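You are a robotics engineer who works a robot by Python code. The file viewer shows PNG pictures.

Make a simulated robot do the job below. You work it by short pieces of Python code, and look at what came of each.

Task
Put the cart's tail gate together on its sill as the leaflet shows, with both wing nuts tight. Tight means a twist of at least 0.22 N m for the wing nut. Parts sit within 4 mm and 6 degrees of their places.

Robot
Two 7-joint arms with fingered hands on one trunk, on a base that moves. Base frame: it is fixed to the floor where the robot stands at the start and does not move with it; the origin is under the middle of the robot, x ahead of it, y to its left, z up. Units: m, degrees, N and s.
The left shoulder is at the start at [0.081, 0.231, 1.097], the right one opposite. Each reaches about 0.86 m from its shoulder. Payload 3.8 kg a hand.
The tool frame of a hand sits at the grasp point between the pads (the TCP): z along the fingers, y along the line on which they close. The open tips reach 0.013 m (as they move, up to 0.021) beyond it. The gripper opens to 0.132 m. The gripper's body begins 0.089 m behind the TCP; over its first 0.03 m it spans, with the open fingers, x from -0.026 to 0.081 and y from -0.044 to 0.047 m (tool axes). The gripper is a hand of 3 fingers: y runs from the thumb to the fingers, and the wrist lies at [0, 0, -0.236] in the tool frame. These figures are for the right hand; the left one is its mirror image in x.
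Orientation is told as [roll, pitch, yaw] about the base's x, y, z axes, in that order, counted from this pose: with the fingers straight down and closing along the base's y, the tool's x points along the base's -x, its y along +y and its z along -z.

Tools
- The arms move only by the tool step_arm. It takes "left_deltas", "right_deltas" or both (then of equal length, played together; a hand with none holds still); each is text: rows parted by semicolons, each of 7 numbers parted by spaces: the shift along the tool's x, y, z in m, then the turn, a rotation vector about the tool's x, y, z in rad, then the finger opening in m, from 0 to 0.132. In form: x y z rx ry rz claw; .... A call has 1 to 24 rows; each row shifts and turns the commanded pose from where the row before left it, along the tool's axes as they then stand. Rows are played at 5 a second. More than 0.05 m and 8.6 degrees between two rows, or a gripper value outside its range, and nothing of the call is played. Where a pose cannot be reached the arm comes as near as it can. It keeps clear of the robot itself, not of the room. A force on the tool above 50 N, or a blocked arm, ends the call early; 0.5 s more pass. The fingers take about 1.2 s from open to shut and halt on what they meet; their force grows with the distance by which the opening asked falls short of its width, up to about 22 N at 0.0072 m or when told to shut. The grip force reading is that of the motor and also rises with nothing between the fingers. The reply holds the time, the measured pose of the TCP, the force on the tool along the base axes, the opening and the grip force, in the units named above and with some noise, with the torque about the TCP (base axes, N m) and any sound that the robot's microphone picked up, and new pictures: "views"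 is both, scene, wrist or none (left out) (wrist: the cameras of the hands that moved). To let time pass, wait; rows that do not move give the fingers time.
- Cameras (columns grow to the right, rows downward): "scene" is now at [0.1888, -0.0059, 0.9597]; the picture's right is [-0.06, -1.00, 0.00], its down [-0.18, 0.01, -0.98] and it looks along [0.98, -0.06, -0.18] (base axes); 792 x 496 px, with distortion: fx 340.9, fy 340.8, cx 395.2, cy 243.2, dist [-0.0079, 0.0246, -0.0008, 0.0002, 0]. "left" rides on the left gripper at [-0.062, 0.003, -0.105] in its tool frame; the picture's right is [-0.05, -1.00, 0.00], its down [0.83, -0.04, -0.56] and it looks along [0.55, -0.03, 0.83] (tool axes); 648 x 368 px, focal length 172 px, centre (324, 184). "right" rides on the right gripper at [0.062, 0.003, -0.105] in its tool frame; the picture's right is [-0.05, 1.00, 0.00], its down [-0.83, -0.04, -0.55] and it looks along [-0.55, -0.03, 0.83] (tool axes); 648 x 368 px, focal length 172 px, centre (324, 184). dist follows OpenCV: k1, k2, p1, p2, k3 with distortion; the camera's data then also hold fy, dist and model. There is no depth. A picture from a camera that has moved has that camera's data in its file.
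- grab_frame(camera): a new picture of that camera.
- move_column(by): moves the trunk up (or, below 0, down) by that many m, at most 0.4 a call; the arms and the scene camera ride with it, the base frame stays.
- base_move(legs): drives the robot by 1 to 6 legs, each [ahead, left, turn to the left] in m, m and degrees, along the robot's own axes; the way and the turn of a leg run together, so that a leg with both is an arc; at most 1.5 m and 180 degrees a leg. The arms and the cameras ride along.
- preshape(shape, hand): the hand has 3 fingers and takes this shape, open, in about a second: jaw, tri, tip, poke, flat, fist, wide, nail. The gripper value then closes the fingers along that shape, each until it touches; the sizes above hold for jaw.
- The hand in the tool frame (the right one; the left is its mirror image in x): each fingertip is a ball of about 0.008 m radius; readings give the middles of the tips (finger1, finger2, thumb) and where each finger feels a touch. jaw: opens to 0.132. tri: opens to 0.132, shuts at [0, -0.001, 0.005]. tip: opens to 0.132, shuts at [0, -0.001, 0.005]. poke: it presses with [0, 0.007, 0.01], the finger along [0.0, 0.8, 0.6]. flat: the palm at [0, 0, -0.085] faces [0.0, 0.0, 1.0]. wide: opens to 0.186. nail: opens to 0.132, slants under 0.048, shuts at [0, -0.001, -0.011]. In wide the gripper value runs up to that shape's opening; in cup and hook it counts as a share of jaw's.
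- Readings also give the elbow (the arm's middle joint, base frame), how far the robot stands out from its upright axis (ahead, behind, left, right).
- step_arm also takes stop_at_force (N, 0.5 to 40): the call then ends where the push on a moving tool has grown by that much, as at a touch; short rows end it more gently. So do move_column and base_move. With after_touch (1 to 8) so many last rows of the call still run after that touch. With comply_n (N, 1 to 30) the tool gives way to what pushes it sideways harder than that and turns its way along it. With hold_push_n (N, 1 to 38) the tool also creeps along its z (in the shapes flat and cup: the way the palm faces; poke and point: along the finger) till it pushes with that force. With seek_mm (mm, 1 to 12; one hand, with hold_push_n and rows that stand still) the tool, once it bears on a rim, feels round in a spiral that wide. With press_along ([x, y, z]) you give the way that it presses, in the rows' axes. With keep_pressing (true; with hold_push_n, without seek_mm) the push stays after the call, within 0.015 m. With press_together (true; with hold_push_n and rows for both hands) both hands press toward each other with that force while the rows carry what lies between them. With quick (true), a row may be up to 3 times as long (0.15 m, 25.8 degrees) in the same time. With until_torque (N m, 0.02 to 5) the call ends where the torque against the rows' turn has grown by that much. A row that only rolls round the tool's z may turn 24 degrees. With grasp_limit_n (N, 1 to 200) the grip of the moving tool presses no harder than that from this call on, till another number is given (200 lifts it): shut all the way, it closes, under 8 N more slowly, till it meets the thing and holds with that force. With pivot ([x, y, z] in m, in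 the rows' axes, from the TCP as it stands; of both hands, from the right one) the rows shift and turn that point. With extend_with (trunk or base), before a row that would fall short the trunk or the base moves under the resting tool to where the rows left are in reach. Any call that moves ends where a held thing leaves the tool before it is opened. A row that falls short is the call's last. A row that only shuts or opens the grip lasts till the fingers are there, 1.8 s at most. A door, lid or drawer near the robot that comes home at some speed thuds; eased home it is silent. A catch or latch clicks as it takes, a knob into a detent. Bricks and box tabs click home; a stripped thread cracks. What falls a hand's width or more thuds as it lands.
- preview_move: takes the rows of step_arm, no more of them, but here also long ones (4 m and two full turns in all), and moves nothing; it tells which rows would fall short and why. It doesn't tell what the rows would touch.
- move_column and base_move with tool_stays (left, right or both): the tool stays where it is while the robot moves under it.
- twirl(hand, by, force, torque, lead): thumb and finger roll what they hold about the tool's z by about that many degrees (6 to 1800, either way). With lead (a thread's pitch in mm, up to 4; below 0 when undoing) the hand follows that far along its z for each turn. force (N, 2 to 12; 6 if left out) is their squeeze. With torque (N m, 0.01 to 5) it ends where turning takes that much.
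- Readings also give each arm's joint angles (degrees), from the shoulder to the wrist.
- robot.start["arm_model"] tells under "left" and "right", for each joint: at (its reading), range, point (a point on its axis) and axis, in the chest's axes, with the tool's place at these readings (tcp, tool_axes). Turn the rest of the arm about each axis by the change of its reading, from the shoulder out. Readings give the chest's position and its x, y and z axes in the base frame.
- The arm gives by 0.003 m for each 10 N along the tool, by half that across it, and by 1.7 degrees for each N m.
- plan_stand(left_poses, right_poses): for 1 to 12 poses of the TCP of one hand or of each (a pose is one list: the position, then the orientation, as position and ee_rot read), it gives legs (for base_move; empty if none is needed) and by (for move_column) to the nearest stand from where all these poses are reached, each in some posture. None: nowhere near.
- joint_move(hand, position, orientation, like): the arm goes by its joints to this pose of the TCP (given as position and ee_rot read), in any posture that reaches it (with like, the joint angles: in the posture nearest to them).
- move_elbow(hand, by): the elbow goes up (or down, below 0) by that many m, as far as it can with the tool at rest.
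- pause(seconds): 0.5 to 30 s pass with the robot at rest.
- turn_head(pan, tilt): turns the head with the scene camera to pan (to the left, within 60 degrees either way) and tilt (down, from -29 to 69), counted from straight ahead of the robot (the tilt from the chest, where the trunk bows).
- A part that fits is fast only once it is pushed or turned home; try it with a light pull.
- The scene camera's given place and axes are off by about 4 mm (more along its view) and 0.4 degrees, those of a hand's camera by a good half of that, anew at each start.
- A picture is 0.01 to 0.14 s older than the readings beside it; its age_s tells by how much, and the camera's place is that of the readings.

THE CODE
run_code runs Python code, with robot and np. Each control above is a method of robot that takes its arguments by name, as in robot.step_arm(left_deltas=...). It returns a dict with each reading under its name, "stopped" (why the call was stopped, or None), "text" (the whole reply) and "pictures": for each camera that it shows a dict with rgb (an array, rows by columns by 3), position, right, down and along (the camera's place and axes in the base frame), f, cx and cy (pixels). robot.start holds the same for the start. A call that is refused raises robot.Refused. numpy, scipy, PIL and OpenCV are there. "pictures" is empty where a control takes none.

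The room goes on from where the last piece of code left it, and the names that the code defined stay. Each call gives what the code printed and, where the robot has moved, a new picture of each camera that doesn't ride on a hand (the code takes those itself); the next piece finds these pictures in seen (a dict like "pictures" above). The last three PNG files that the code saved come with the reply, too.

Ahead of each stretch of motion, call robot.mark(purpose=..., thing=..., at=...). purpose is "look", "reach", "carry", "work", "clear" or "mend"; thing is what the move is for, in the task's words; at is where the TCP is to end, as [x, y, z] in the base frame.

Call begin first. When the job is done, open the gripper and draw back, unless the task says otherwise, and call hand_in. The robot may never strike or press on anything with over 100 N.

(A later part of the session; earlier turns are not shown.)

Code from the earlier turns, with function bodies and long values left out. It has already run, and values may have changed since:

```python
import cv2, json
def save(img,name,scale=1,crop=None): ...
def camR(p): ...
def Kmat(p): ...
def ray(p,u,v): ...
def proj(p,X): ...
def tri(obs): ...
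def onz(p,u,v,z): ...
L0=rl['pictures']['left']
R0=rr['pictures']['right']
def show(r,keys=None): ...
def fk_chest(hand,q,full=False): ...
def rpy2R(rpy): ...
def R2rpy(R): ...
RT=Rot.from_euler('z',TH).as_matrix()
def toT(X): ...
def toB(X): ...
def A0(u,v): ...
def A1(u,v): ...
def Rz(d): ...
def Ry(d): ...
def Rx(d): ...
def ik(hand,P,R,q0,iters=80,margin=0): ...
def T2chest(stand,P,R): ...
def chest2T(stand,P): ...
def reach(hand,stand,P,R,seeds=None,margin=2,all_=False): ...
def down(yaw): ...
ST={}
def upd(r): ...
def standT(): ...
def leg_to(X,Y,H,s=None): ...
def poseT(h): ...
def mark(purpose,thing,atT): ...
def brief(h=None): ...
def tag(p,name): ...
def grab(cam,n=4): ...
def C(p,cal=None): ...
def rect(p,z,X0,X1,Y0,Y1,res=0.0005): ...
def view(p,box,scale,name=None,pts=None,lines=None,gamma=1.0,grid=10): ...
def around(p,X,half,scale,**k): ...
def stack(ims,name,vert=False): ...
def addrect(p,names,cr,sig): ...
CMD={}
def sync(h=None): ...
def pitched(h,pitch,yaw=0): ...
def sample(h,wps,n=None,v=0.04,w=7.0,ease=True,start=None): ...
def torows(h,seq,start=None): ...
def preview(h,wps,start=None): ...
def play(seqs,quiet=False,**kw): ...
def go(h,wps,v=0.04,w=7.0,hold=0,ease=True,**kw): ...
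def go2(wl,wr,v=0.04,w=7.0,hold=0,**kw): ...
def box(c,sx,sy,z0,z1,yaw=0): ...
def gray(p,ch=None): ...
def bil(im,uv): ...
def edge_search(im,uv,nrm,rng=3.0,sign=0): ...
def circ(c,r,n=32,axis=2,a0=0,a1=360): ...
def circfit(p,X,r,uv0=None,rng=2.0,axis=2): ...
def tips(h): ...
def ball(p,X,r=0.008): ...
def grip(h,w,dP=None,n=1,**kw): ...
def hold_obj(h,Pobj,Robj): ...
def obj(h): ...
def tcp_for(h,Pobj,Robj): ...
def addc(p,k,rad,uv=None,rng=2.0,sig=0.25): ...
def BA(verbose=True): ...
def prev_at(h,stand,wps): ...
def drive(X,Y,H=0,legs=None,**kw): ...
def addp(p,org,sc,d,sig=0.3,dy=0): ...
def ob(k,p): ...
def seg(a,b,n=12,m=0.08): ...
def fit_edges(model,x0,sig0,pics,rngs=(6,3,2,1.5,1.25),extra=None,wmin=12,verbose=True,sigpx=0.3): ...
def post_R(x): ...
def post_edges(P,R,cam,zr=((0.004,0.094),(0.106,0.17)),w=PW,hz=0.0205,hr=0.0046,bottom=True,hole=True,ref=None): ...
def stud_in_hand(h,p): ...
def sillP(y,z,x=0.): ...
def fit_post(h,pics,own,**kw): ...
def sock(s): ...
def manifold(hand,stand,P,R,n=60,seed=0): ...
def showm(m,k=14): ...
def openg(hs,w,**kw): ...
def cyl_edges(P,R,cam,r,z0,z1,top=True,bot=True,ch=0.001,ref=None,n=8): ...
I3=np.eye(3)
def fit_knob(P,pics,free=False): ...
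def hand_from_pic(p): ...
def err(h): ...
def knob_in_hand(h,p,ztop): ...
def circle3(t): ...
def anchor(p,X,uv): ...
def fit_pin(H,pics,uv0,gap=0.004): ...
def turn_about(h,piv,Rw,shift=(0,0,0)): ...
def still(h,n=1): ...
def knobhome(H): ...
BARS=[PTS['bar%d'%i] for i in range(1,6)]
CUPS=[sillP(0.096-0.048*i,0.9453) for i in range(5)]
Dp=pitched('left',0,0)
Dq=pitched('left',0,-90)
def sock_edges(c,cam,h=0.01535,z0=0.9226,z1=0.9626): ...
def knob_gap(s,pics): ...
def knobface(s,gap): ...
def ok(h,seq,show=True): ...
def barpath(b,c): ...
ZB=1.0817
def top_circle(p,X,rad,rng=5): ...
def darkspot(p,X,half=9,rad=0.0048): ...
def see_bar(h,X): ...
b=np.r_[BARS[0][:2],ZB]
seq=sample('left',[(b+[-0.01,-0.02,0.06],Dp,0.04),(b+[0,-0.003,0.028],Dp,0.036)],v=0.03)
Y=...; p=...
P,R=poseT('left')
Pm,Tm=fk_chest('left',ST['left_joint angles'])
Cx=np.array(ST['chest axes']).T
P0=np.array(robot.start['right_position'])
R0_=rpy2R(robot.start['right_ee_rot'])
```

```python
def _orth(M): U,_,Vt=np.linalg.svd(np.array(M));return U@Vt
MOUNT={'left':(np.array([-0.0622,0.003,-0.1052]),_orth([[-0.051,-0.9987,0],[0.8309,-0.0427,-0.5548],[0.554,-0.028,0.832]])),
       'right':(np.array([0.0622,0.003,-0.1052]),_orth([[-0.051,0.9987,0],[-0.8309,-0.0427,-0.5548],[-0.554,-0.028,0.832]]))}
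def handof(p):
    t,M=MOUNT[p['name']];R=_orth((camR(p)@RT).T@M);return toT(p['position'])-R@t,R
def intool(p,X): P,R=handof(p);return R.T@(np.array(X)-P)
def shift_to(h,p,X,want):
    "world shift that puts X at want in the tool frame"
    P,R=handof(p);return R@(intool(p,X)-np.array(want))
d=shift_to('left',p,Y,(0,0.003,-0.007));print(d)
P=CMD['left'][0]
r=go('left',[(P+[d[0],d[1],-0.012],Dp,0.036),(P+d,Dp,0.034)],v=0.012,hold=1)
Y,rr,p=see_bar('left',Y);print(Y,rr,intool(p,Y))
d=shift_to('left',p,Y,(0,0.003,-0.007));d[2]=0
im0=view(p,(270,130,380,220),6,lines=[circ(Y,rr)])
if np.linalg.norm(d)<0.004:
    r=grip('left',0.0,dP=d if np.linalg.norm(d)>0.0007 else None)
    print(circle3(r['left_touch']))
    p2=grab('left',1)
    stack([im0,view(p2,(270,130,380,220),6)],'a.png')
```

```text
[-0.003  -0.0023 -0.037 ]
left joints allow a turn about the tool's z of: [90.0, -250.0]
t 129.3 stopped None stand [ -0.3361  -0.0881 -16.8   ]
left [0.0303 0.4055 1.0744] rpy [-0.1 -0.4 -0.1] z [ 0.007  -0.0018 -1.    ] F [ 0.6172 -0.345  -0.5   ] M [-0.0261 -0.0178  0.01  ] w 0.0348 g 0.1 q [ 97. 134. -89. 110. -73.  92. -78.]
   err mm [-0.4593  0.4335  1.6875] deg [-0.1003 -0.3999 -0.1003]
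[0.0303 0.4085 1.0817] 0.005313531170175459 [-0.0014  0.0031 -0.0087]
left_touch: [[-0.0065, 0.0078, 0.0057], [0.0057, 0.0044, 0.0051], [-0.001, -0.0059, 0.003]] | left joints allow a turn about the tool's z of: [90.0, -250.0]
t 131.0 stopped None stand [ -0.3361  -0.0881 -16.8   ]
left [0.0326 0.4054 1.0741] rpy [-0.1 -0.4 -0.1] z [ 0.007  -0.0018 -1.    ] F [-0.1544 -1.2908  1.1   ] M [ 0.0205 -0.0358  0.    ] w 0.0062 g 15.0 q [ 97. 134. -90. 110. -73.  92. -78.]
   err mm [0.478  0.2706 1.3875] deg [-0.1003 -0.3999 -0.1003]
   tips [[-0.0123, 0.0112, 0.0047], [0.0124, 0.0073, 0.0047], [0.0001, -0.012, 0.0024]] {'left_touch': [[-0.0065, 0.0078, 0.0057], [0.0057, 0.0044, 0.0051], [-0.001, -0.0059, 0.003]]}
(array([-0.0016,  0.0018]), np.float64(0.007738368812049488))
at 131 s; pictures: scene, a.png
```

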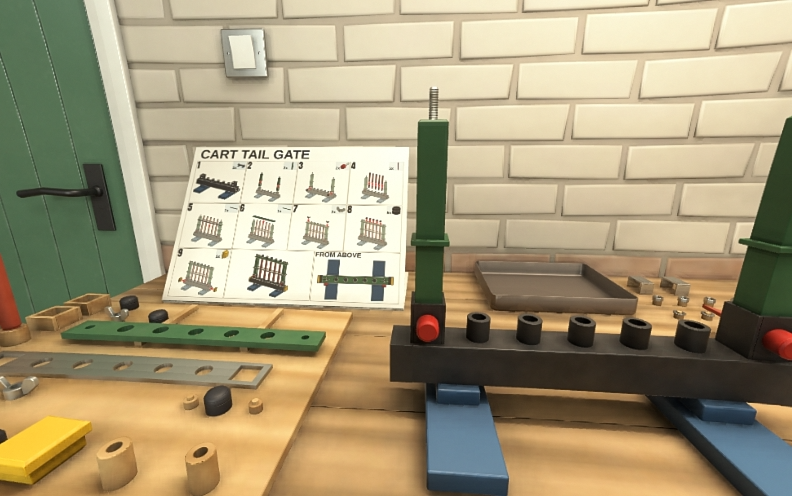

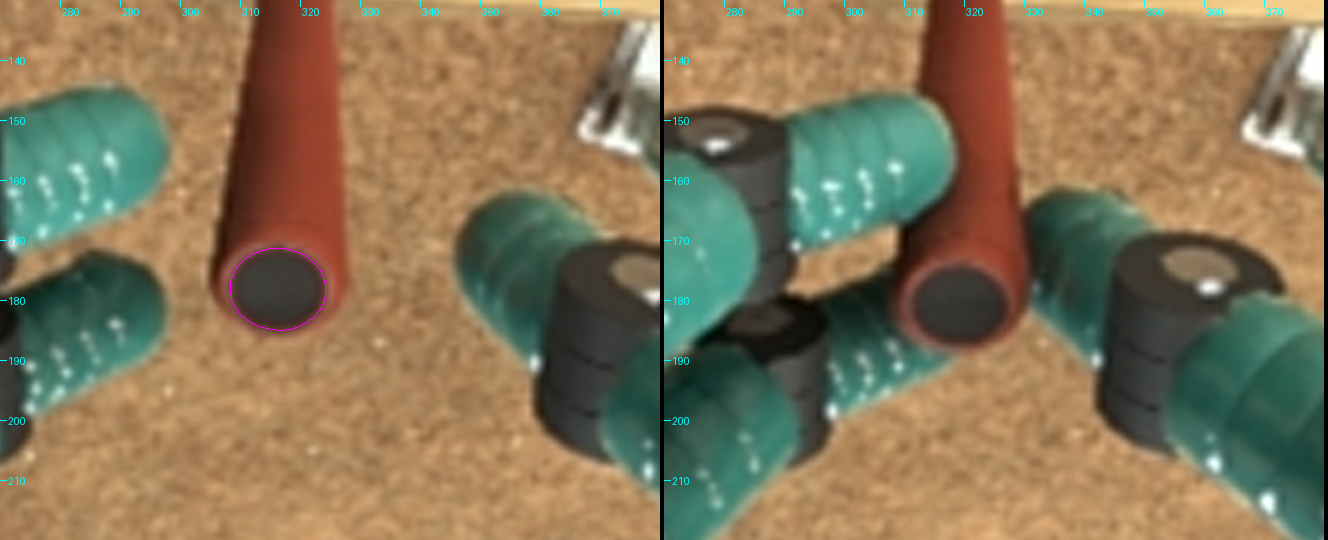

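```python
LB_=0.2207
def carry_bar(j,t):
    cxy,_=circle3(t); P=CMD['left'][0]; top=np.array([cxy[0],cxy[1],-0.0075])
    end=CUPS[j]+[0,0,0.005+LB_]-Dq@top
    mark('carry','bar',end)
    r=go('left',[(P+[0,0,0.032],)],v=0.012,quiet=True)
    wps=[((P[0]*0.8+0.02,0.30,1.15),pitched('left',0,-15)),((0.095,-0.03,1.182),pitched('left',0,-60)),((0.105,end[1]+0.025,1.18),Dq),(end+[-0.012,0,0.012],Dq),(end,Dq)]
    seq=sample('left',wps,v=0.036)
    if not ok('left',seq): return None
    return play({'left':seq+seq[-1:]})
r=carry_bar(0,r['left_touch'])
SN=grab('scene',2);LN=grab('left',2)
P,R=poseT('left');print(circle3(r['left_touch']))
stack([around(SN,CUPS[0],(45,50),7,pts=CUPS,gamma=.7),view(LN,(290,80,355,195),7,pts=CUPS,gamma=.7)],'a.png')
```

```text
left_touch: [[-0.0068, 0.0074, 0.0051], [0.0063, 0.0033, 0.0035], [-0.0008, -0.0038, 0.0024]] | left joints allow a turn about the tool's z of: [90.0, -250.0]
every row is in reach
left_touch: [[-0.0078, 0.0076, 0.0053], [0.0055, 0.0037, 0.0043], [-0.0013, -0.0038, 0.0033]] | left joints allow a turn about the tool's z of: [60.0, -310.0]
t 136.9 stopped None stand [ -0.3361  -0.0881 -16.8   ]
left [ 0.1582 -0.1627  1.1665] rpy [  0.5   0.  -89.9] z [ 0.0087  0.     -1.    ] F [-0.0708 -0.8515 -0.7   ] M [-0.0316  0.0015  0.    ] w 0.0045 g 21.8 q [ 111.   41.  -70.   72.  -74.  104. -106.]
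   err mm [-0.6925  1.8307  3.    ] deg [ 0.0004 -0.5     0.1   ]
(array([-0.0018,  0.0035]), np.float64(0.007291274289900362))
at 137 s; pictures: scene, a.png
```

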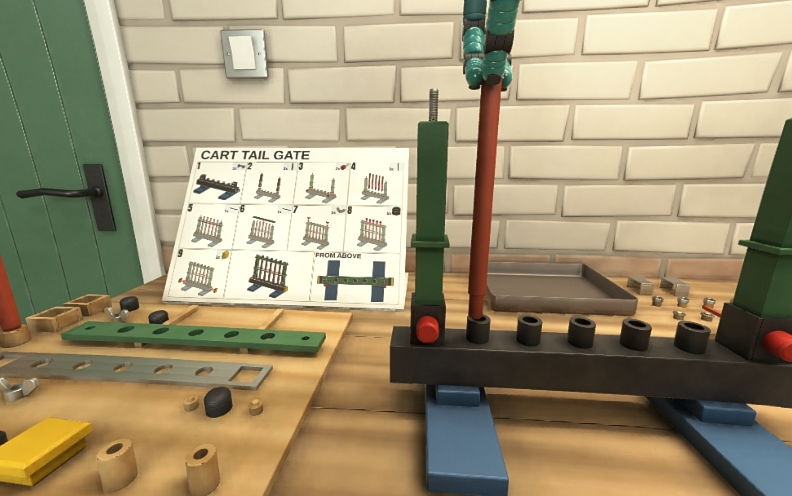

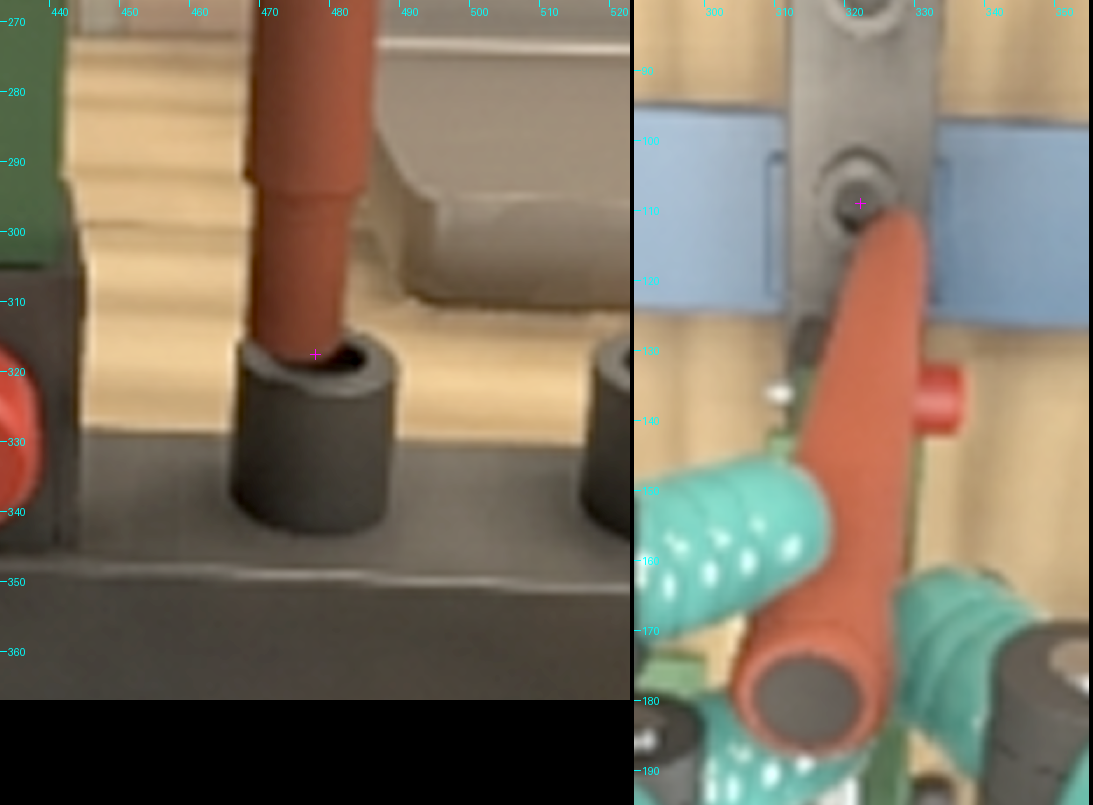

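```python
RB_,RP_,LP_=0.0075,0.0061,0.0225
def anchor_cups(p,js):
    def mdl(x,p):
        E=[]
        for j in js:
            c=CUPS[j]+x
            if p['name']=='scene': E+=cyl_edges(c,I3,C(p)['position'],0.0108,-0.0225,0,bot=False,ch=0.0001,n=6)+[circ(c,0.0066,16)]
            else: E+=[circ(c,0.0064,16)]
        return E
    x,_=fit_edges(mdl,[0,0,0],[.002,.002,.001],[p],rngs=(3,2,1.5),wmin=8,verbose=False)
    q=dict(p);q['position']=np.array(p['position'])-RT@x;print(p['name'],'anchor',(x*1000).round(1));return q
def fit_bar(S,H,j,x0=None):
    P,R=handof(H)
    # top of the bar from the hand picture
    T0=P+R@[0,0.003,-0.0075];T,_=top_circle(H,darkspot(H,T0,12),0.0053,2)
    if x0 is None:
        # coarse: red pixels just above the bottom in both pictures
        B=T-[0,0,LB_];obs=[]
        for p in(S,H):
            im=p['rgb'].astype(float);red=(im[...,0]-im[...,1]>35)&(im[...,0]>1.45*im[...,1])
            u,v=proj(C(p),B+[0,0,0.03])[0];u,v=int(round(u)),int(round(v));hw=28 if p is S else 12
            xs=np.nonzero(red[v,u-hw:u+hw+1])[0];obs.append((C(p),u-hw+xs.mean(),v))
        # planes through each camera and the bar's top
        A=[];b=[]
        for c,u,v in obs:
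            o,d=ray(c,u,v);n=np.cross(d,T-o);n/=np.linalg.norm(n);A.append(n[:2]);b.append(n@o-n[2]*B[2])
        B[:2]=np.linalg.solve(A,b);dv=(T-B)/LB_;x0=np.r_[B,-np.degrees(dv[1]),np.degrees(dv[0])]
    pose=lambda x:(x[:3],Rx(x[3])@Ry(x[4]));ref=pose(x0)
    def mdl(x,p):
        P,R=pose(x);cam=C(p)['position']
        if p['name']=='scene':
            return cyl_edges(P,R,cam,RB_,LP_+0.002,0.19,False,False,ref=ref,n=20)+cyl_edges(P,R,cam,RP_,0.004,LP_-0.002,False,False,ref=ref,n=6)+cyl_edges(P,R,cam,RB_,LP_,0.19,False,True,ch=0.0001,ref=ref)[2:]
        return cyl_edges(P,R,cam,RB_,LP_,0.15,False,False,ref=ref,n=14)+[circ([0,0,LB_],0.0053,24)@R.T+P]
    x,sd=fit_edges(mdl,x0,[.005,.005,.002,2,2],[S,H],rngs=(3,2,1.5,1.25),verbose=False)
    print('bar bottom - cup mm',((x[:3]-CUPS[j])*1000).round(1),'tilt',x[3:].round(2));return x,mdl
def look_bar(j,name='a.png'):
    S=anchor_cups(grab('scene',2),[k for k in range(j,5)][:3]);H=grab('left',2)
    if j<4: H=anchor_cups(H,[k for k in range(j+1,5)][:2])
    x,mdl=fit_bar(S,H,j)
    stack([around(S,CUPS[j]+[0,0,0.015],(40,50),7,pts=CUPS,lines=mdl(x,S),gamma=.7),view(H,(290,80,355,195),6,pts=CUPS,lines=mdl(x,H),gamma=.7)],name);return x
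x=look_bar(0)
```

```text
scene anchor [-0.  -0.1  0.1]
left anchor [0.9 1.  0.4]
bar bottom - cup mm [-7.5  3.   7.2] tilt [-1.28 -0.05]
at 137 s; pictures: a.png
```

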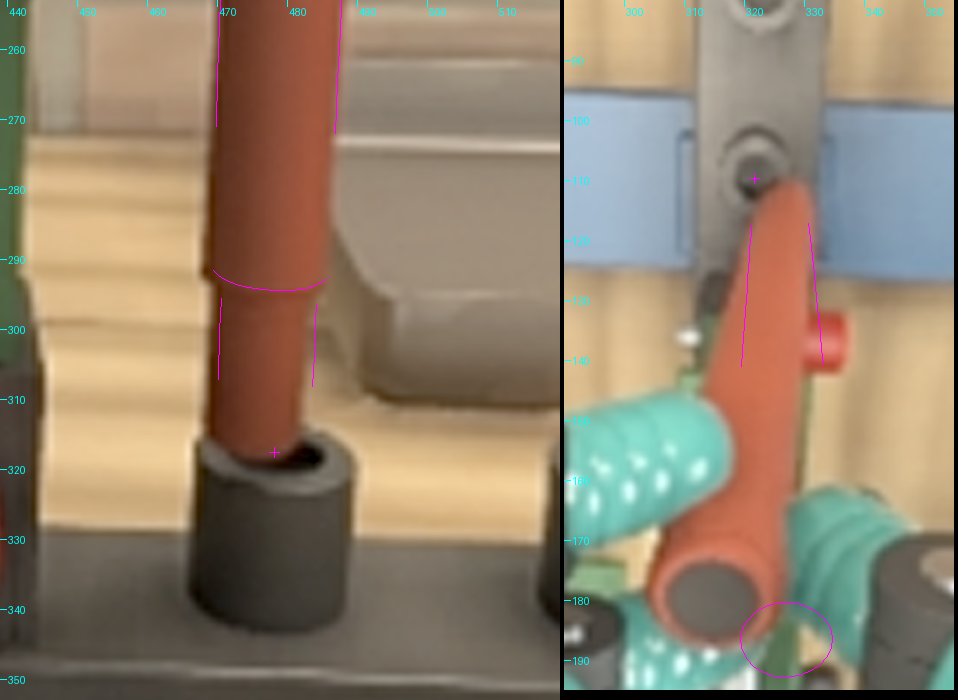

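```python
def darkspot(p,X,half=9,rad=None):
    c=C(p);u,v=proj(c,X)[0];im=gray(p,[1,-1,0]);ring=proj(c,circ(X,0.0064,24))-[u,v];inn=proj(c,circ(X,0.003,12))-[u,v]
    g=np.array([(u+i,v+j) for i in np.arange(-half,half+.1,.5) for j in np.arange(-half,half+.1,.5)])
    sc=np.minimum(bil(im,g[:,None]+ring),60).mean(1)-np.abs(bil(im,g[:,None]+inn)).mean(1)
    return onz(c,*g[sc.argmax()],X[2])
x=look_bar(0)
```

```text
scene anchor [-0.  -0.1  0.1]
left anchor [0.9 1.  0.4]
Traceback (most recent call last):
  File "code65", line 40, in look_bar
    x,mdl=fit_bar(S,H,j)
          ~~~~~~~^^^^^^^
  File "code65", line 16, in fit_bar
    T0=P+R@[0,0.003,-0.0075];T,_=top_circle(H,darkspot(H,T0,12),0.0053,2)
                                              ~~~~~~~~^^^^^^^^^
  File "code66", line 5, in darkspot
    sc=np.minimum(bil(im,g[:,None]+ring),60).mean(1)-np.abs(bil(im,g[:,None]+inn)).mean(1)
                  ~~~^^^^^^^^^^^^^^^^^^^
  File "code16", line 7, in bil
    o=cv2.remap(im,uv[...,0].reshape(1,-1),uv[...,1].reshape(1,-1),cv2.INTER_CUBIC,borderMode=cv2.BORDER_REPLICATE)
cv2.error: OpenCV(4.12.0) /io/opencv/modules/imgproc/src/imgwarp.cpp:1713: error: (-215:Assertion failed) dst.cols < SHRT_MAX && dst.rows < SHRT_MAX && src.cols < SHRT_MAX && src.rows < SHRT_MAX in function 'remap'
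at 137 s; pictures: none, as the robot has not moved
```

```python
def bil(im,uv):
    uv=np.asarray(uv,np.float32); sh=uv.shape[:-1]; a=uv.reshape(-1,2); n=len(a); a=np.pad(a,((0,(-n)%256),(0,0))).reshape(-1,256,2)
    o=cv2.remap(im,np.ascontiguousarray(a[...,0]),np.ascontiguousarray(a[...,1]),cv2.INTER_CUBIC,borderMode=cv2.BORDER_REPLICATE)
    return o.reshape((-1,3) if im.ndim==3 else (-1,))[:n].reshape(sh+((3,) if im.ndim==3 else ()))
x=look_bar(0)
```

```text
scene anchor [-0.  -0.1  0.1]
left anchor [0.9 1.  0.4]
bar bottom - cup mm [-10.3   5.    7.6] tilt [0.55 2.9 ]
at 137 s; pictures: a.png
```

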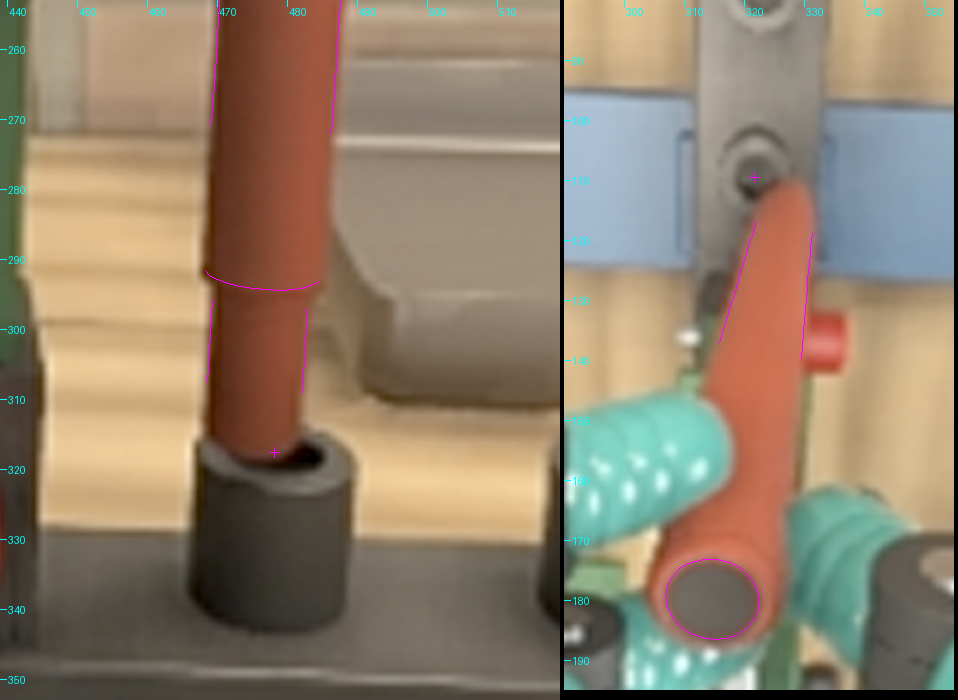

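```python
def true_bar(x,j,gap=0.003):
    Rw=(Rx(x[3])@Ry(x[4])).T; P,R=turn_about('left',x[:3],Rw,CUPS[j]+[0,0,gap]-x[:3]); return P,R
r=go('left',[true_bar(x,0)],v=0.004,w=1.5,hold=1)
x=look_bar(0)
```

```text
left_touch: [[-0.0083, 0.0088, 0.0057], [0.0064, 0.0041, 0.0043], [-0.0013, -0.0049, 0.0031]] | left joints allow a turn about the tool's z of: [70.0, -300.0]
t 137.6 stopped None stand [ -0.3361  -0.0882 -16.8   ]
left [ 0.1577 -0.1666  1.1617] rpy [  2.9  -0.7 -90.1] z [ 0.0506 -0.0123 -0.9986] F [ 0.0545 -0.1924 -1.3   ] M [ 0.0178 -0.0261  0.    ] w 0.0045 g 22.4 q [ 113.   43.  -72.   76.  -74.  101. -104.]
   err mm [-0.7764  0.9096  2.5777] deg [-0.1524  0.0011 -0.0723]
scene anchor [ 0.2 -0.   0.1]
left anchor [ 1.  -0.9  0.5]
bar bottom - cup mm [-1.8 -0.8  3.1] tilt [-0.11  0.45]
at 138 s; pictures: scene, a.png
```

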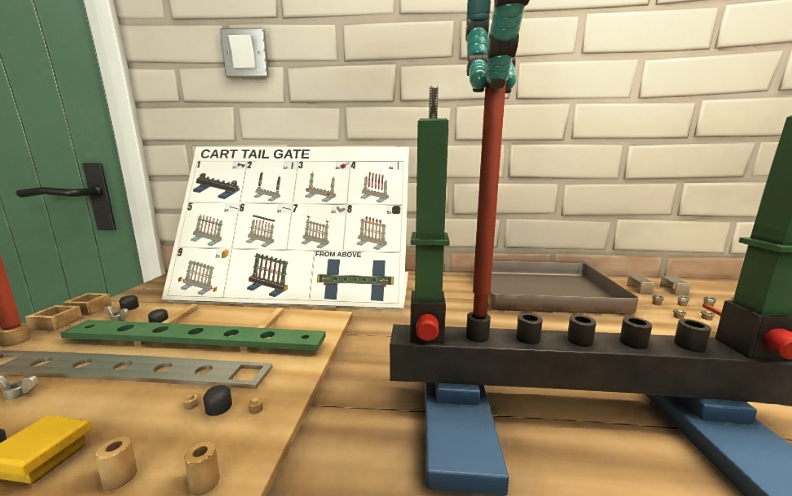

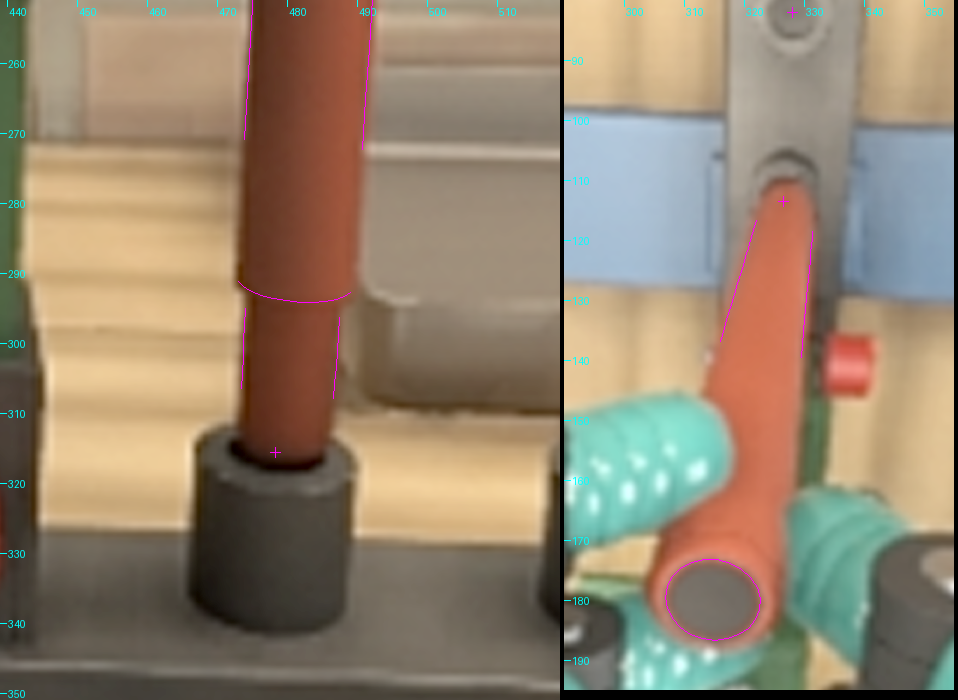

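```python
def sink_bar(x,j,f=6):
    d=CUPS[j]-x[:3];P,R=CMD['left'];P=P+[d[0],d[1],0];z0=poseT('left')[0][2]
    mark('work','bar',P+[0,0,d[2]-0.0225])
    seq=[(P,R,0.)]+[(P+[0,0,-s],R,0.) for s in np.arange(0.003,-d[2]+0.0225+0.0061,0.003)]
    r=play({'left':seq},stop_at_force=f);print('depth mm',(z0-poseT('left')[0][2]+d[2])*1000)
    S=grab('scene',1);around(S,CUPS[j]+[0,0,0.005],(40,40),7,name='a.png',gamma=.7);return r
r=sink_bar(x,0)
```

```text
left_touch: [[-0.0078, 0.0081, 0.0054], [0.0062, 0.0035, 0.0031], [-0.0014, -0.004, 0.0029]] | left joints allow a turn about the tool's z of: [70.0, -300.0] | stopped in row 5 (left hand): the force on the tool changed by as much as was asked; the commanded pose now lies on the row's line, as far along as the tool got
t 139.0 stopped stopped in row 5 (left hand): the force on the tool changed by as much as was asked; the commanded pose now lies on the row's line, as far along as the tool got stand [ -0.3361  -0.0882 -16.8   ]
left [ 0.1597 -0.1659  1.1605] rpy [  3.4  -0.6 -90.1] z [ 0.0593 -0.0106 -0.9982] F [-0.2342 -0.2741 -1.2   ] M [ 0.0151 -0.0165 -0.01  ] w 0.0048 g 22.4 q [ 113.   43.  -72.   76.  -75.  101. -104.]
   err mm [0. 0. 0.] deg [0. 0. 0.]
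depth mm -1.9389423964185637
at 139 s; pictures: scene, a.png
```

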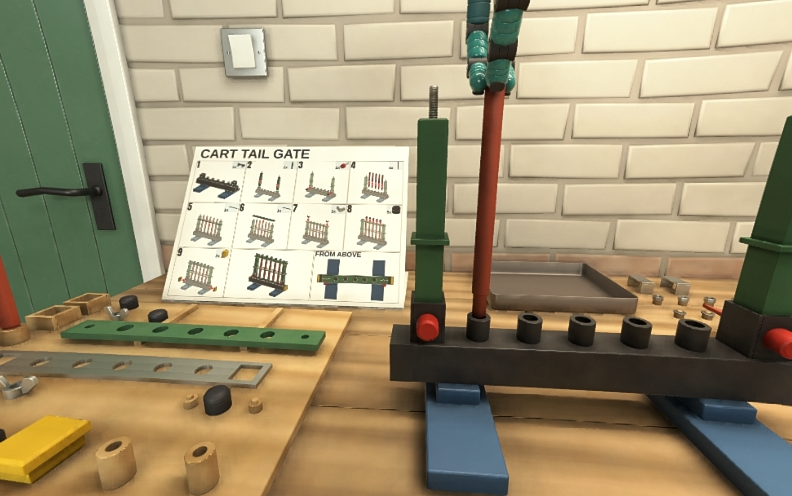

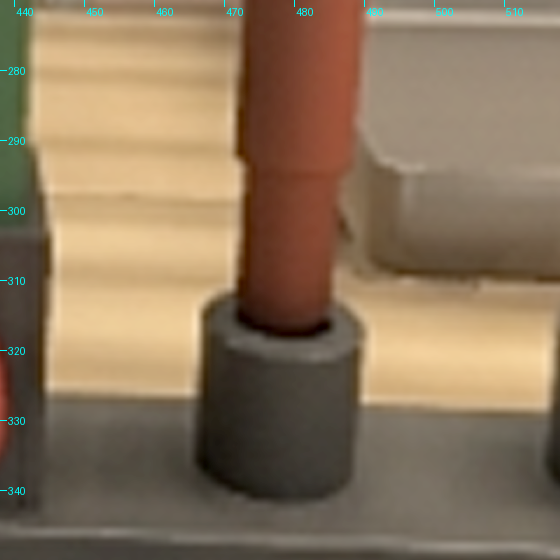

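```python
x=look_bar(0)
```

```text
scene anchor [ 0.  -0.1  0.1]
left anchor [-0.1  0.6  0.5]
bar bottom - cup mm [1.5 0.  1.3] tilt [0.3  0.39]
at 139 s; pictures: a.png
```

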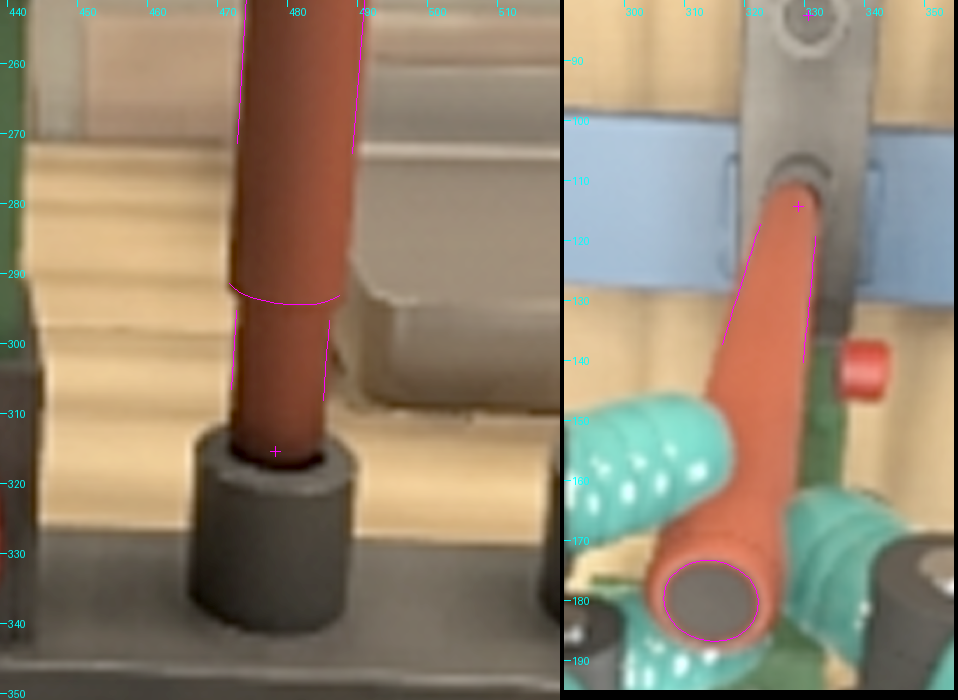

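```python
def sink_bar(x,j,f=6):
    d=CUPS[j]-x[:3];P,R=CMD['left'];P=P+[d[0],d[1],0];z0=poseT('left')[0][2]
    mark('work','bar',P+[0,0,d[2]-0.0225])
    seq=[(P,R,0.)]*2+[(P+[0,0,-s],R,0.) for s in np.arange(0.002,-d[2]+0.0225+0.0061,0.003)]
    r=play({'left':seq},stop_at_force=f);print('depth mm',(z0-poseT('left')[0][2]+d[2])*1000)
    S=grab('scene',1);around(S,CUPS[j]+[0,0,0.005],(40,40),7,name='a.png',gamma=.7);return r
r=sink_bar(x,0)
```

```text
left_touch: [[-0.0083, 0.0083, 0.0049], [0.0058, 0.0039, 0.0048], [-0.0015, -0.004, 0.0027]] | left joints allow a turn about the tool's z of: [70.0, -300.0] | stopped in row 5 (left hand): the force on the tool changed by as much as was asked; the commanded pose now lies on the row's line, as far along as the tool got
t 140.6 stopped stopped in row 5 (left hand): the force on the tool changed by as much as was asked; the commanded pose now lies on the row's line, as far along as the tool got stand [ -0.3361  -0.0882 -16.8   ]
left [ 0.1597 -0.1661  1.1587] rpy [  3.4  -0.6 -90.1] z [ 0.0593 -0.0106 -0.9982] F [ 0.0399 -0.5083 -1.2   ] M [-0.0027  0.0096  0.04  ] w 0.0051 g 22.1 q [ 113.   42.  -72.   76.  -75.  101. -104.]
   err mm [0. 0. 0.] deg [0. 0. 0.]
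depth mm 0.45854159960190266
at 141 s; pictures: scene, a.png
```

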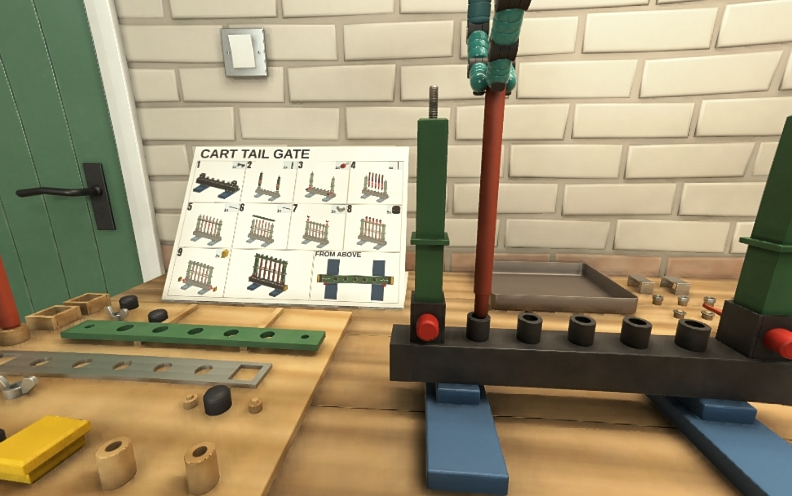

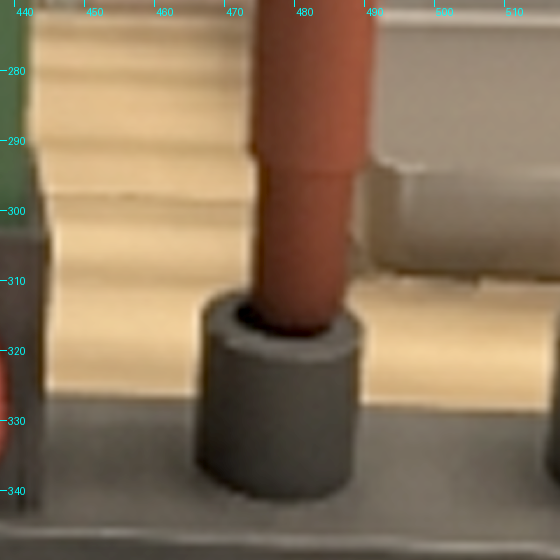

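```python
x=look_bar(0)
S=grab('scene',6);view(S,(462,295,496,330),24,'b.png',gamma=.55)
```

```text
scene anchor [ 0.1 -0.1  0. ]
left anchor [0.  1.2 0.3]
bar bottom - cup mm [ 1.9 -2.   1.3] tilt [-0.11  0.12]
at 141 s; pictures: a.png, b.png
```

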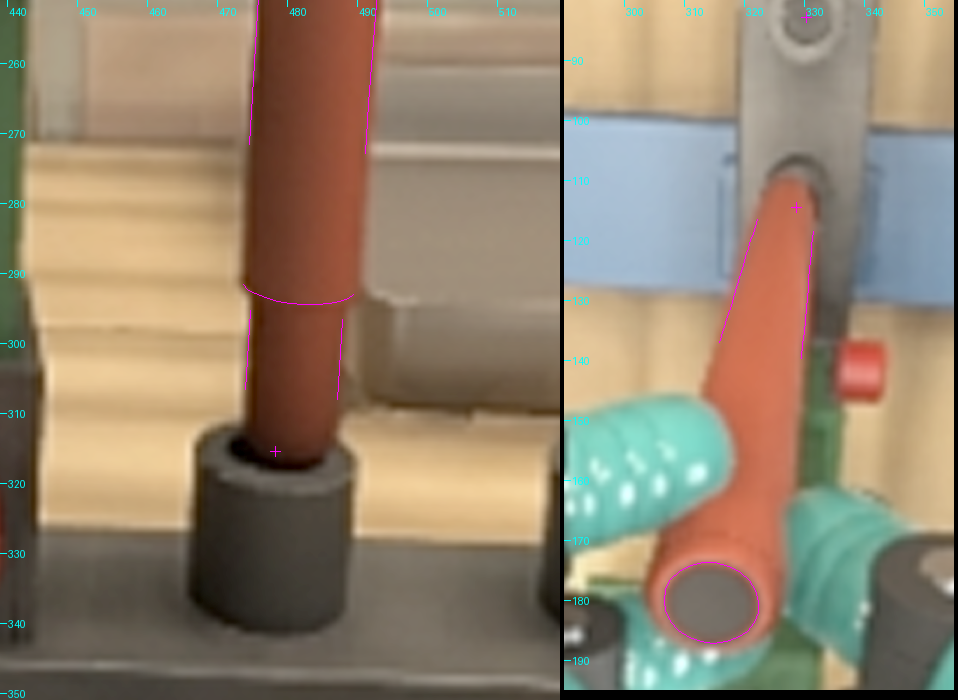

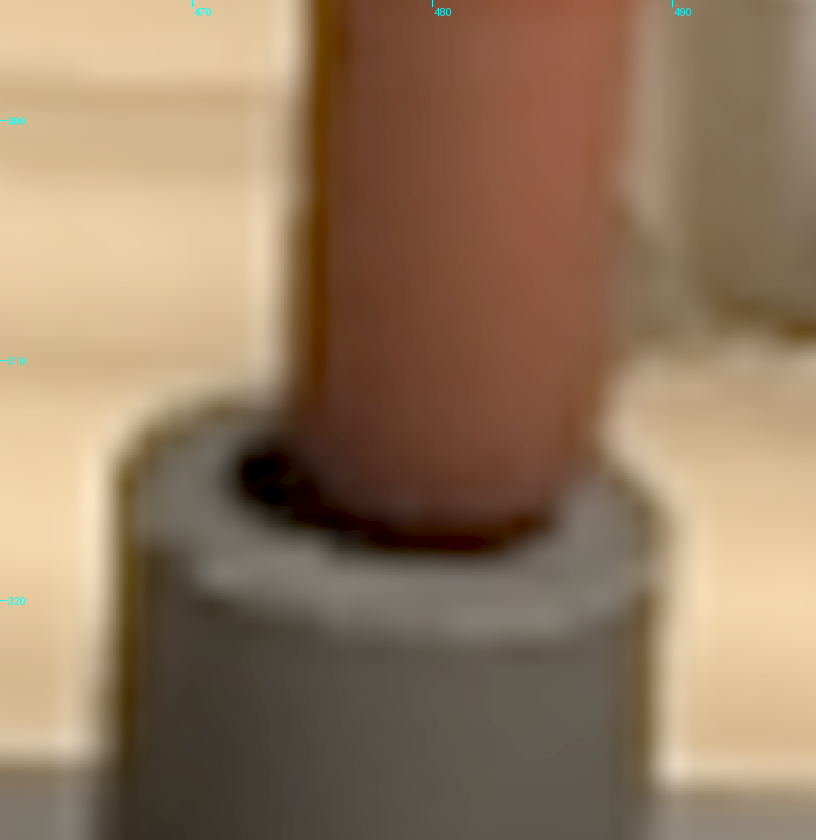

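```python
P,R=CMD['left'];d=CUPS[0]-x[:3]
mark('mend','bar',P+[d[0],d[1],0.003])
r=play({'left':[(P+[0,0,0.003],R,0.)]+[(P+[d[0],d[1],0.003],R,0.)]*3})
x=look_bar(0)
S=grab('scene',6);view(S,(462,295,496,330),20,'b.png',gamma=.55)
```

```text
left_mean force: [-0.02, -0.06, -1.1] | left_touch: [[-0.0078, 0.0077, 0.0055], [0.0055, 0.0037, 0.0057], [-0.0011, -0.0041, 0.0026]] | right_mean force: [-0.08, -0.16, -0.06] | left joints allow a turn about the tool's z of: [70.0, -300.0]
t 142.2 stopped None stand [ -0.3361  -0.0881 -16.8   ]
left [ 0.1572 -0.164   1.1628] rpy [  2.8  -0.5 -90.1] z [ 0.0488 -0.0088 -0.9988] F [-0.7698 -0.2178 -0.8   ] M [0.0096 0.0027 0.02  ] w 0.0051 g 21.3 q [ 113.   43.  -72.   76.  -74.  101. -104.]
   err mm [-0.5801  0.1352  1.1   ] deg [ 0.101   0.5998 -0.0058]
scene anchor [ 0.2 -0.1 -0. ]
left anchor [0.3 0.2 0.5]
bar bottom - cup mm [-1.5 -3.8  4.6] tilt [-1.26  0.56]
at 142 s; pictures: scene, a.png, b.png
```

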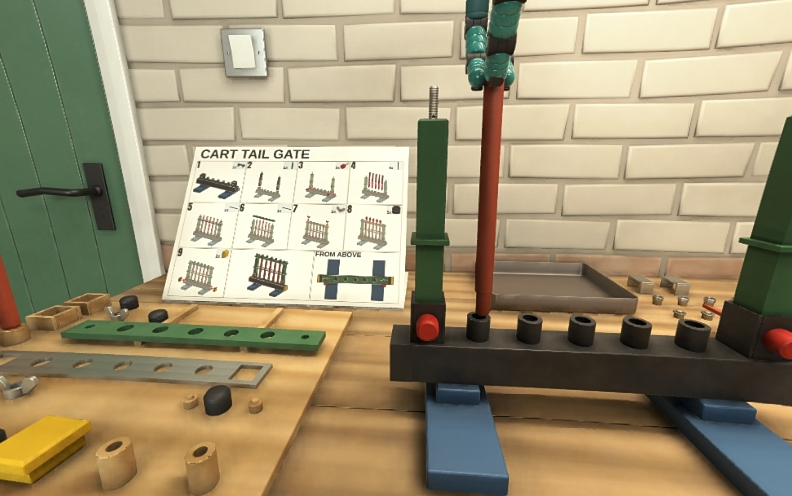

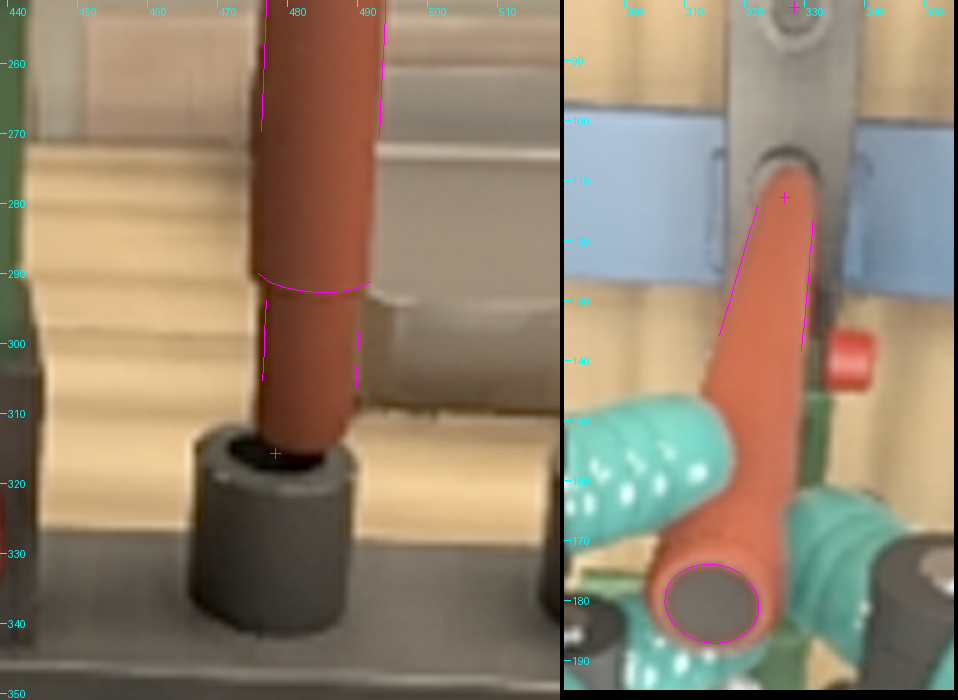

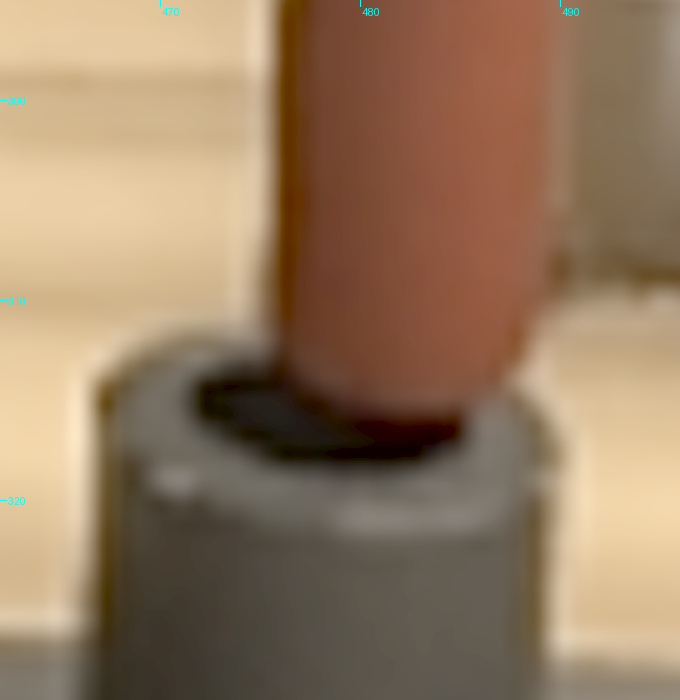

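```python
def look_bar(j,name='a.png',x0=None):
    S=anchor_cups(grab('scene',2),[k for k in range(j,5)][:3]);H=grab('left',2)
    if j<4: H=anchor_cups(H,[k for k in range(j+1,5)][:2])
    x,mdl=fit_bar(S,H,j,x0)
    P,R=handof(H);print('   in hand: axis',np.degrees((R.T@(Rx(x[3])@Ry(x[4]))@[0,0,-1])[:2]).round(2),'hand z',np.degrees(R[:2,2]).round(2))
    stack([around(S,CUPS[j]+[0,0,0.015],(30,35),10,pts=CUPS,lines=mdl(x,S),gamma=.7),view(H,(290,80,355,195),6,pts=CUPS,lines=mdl(x,H),gamma=.7)],name);return x
x=look_bar(0,'b.png')
r=upd(robot.pause(seconds=1.0));brief('left');print(r['left_touch'])
x=look_bar(0)
```

```text
scene anchor [ 0.2 -0.1 -0. ]
left anchor [0.4 0.2 0.5]
bar bottom - cup mm [-1.5 -3.8  4.6] tilt [-1.27  0.55]
   in hand: axis [-0.61 -3.38] hand z [ 2.83 -0.67]
t 143.2 stopped None stand [ -0.3361  -0.0881 -16.8   ]
left [ 0.1571 -0.164   1.1628] rpy [  2.8  -0.5 -90.1] z [ 0.0488 -0.0088 -0.9988] F [ 0.1089 -0.3849 -1.2   ] M [ 0.0027 -0.0096 -0.01  ] w 0.0051 g 22.2 q [ 113.   43.  -72.   76.  -74.  101. -104.]
[[-0.0083, 0.0084, 0.0049], [0.0064, 0.0045, 0.0051], [-0.0008, -0.0032, 0.0029]]
scene anchor [ 0.2 -0.1 -0.1]
left anchor [0.3 0.2 0.4]
bar bottom - cup mm [-1.5 -4.   4.8] tilt [-1.3   0.54]
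   in hand: axis [-0.62 -3.37] hand z [ 2.84 -0.68]
at 143 s; pictures: scene, b.png, a.png
```

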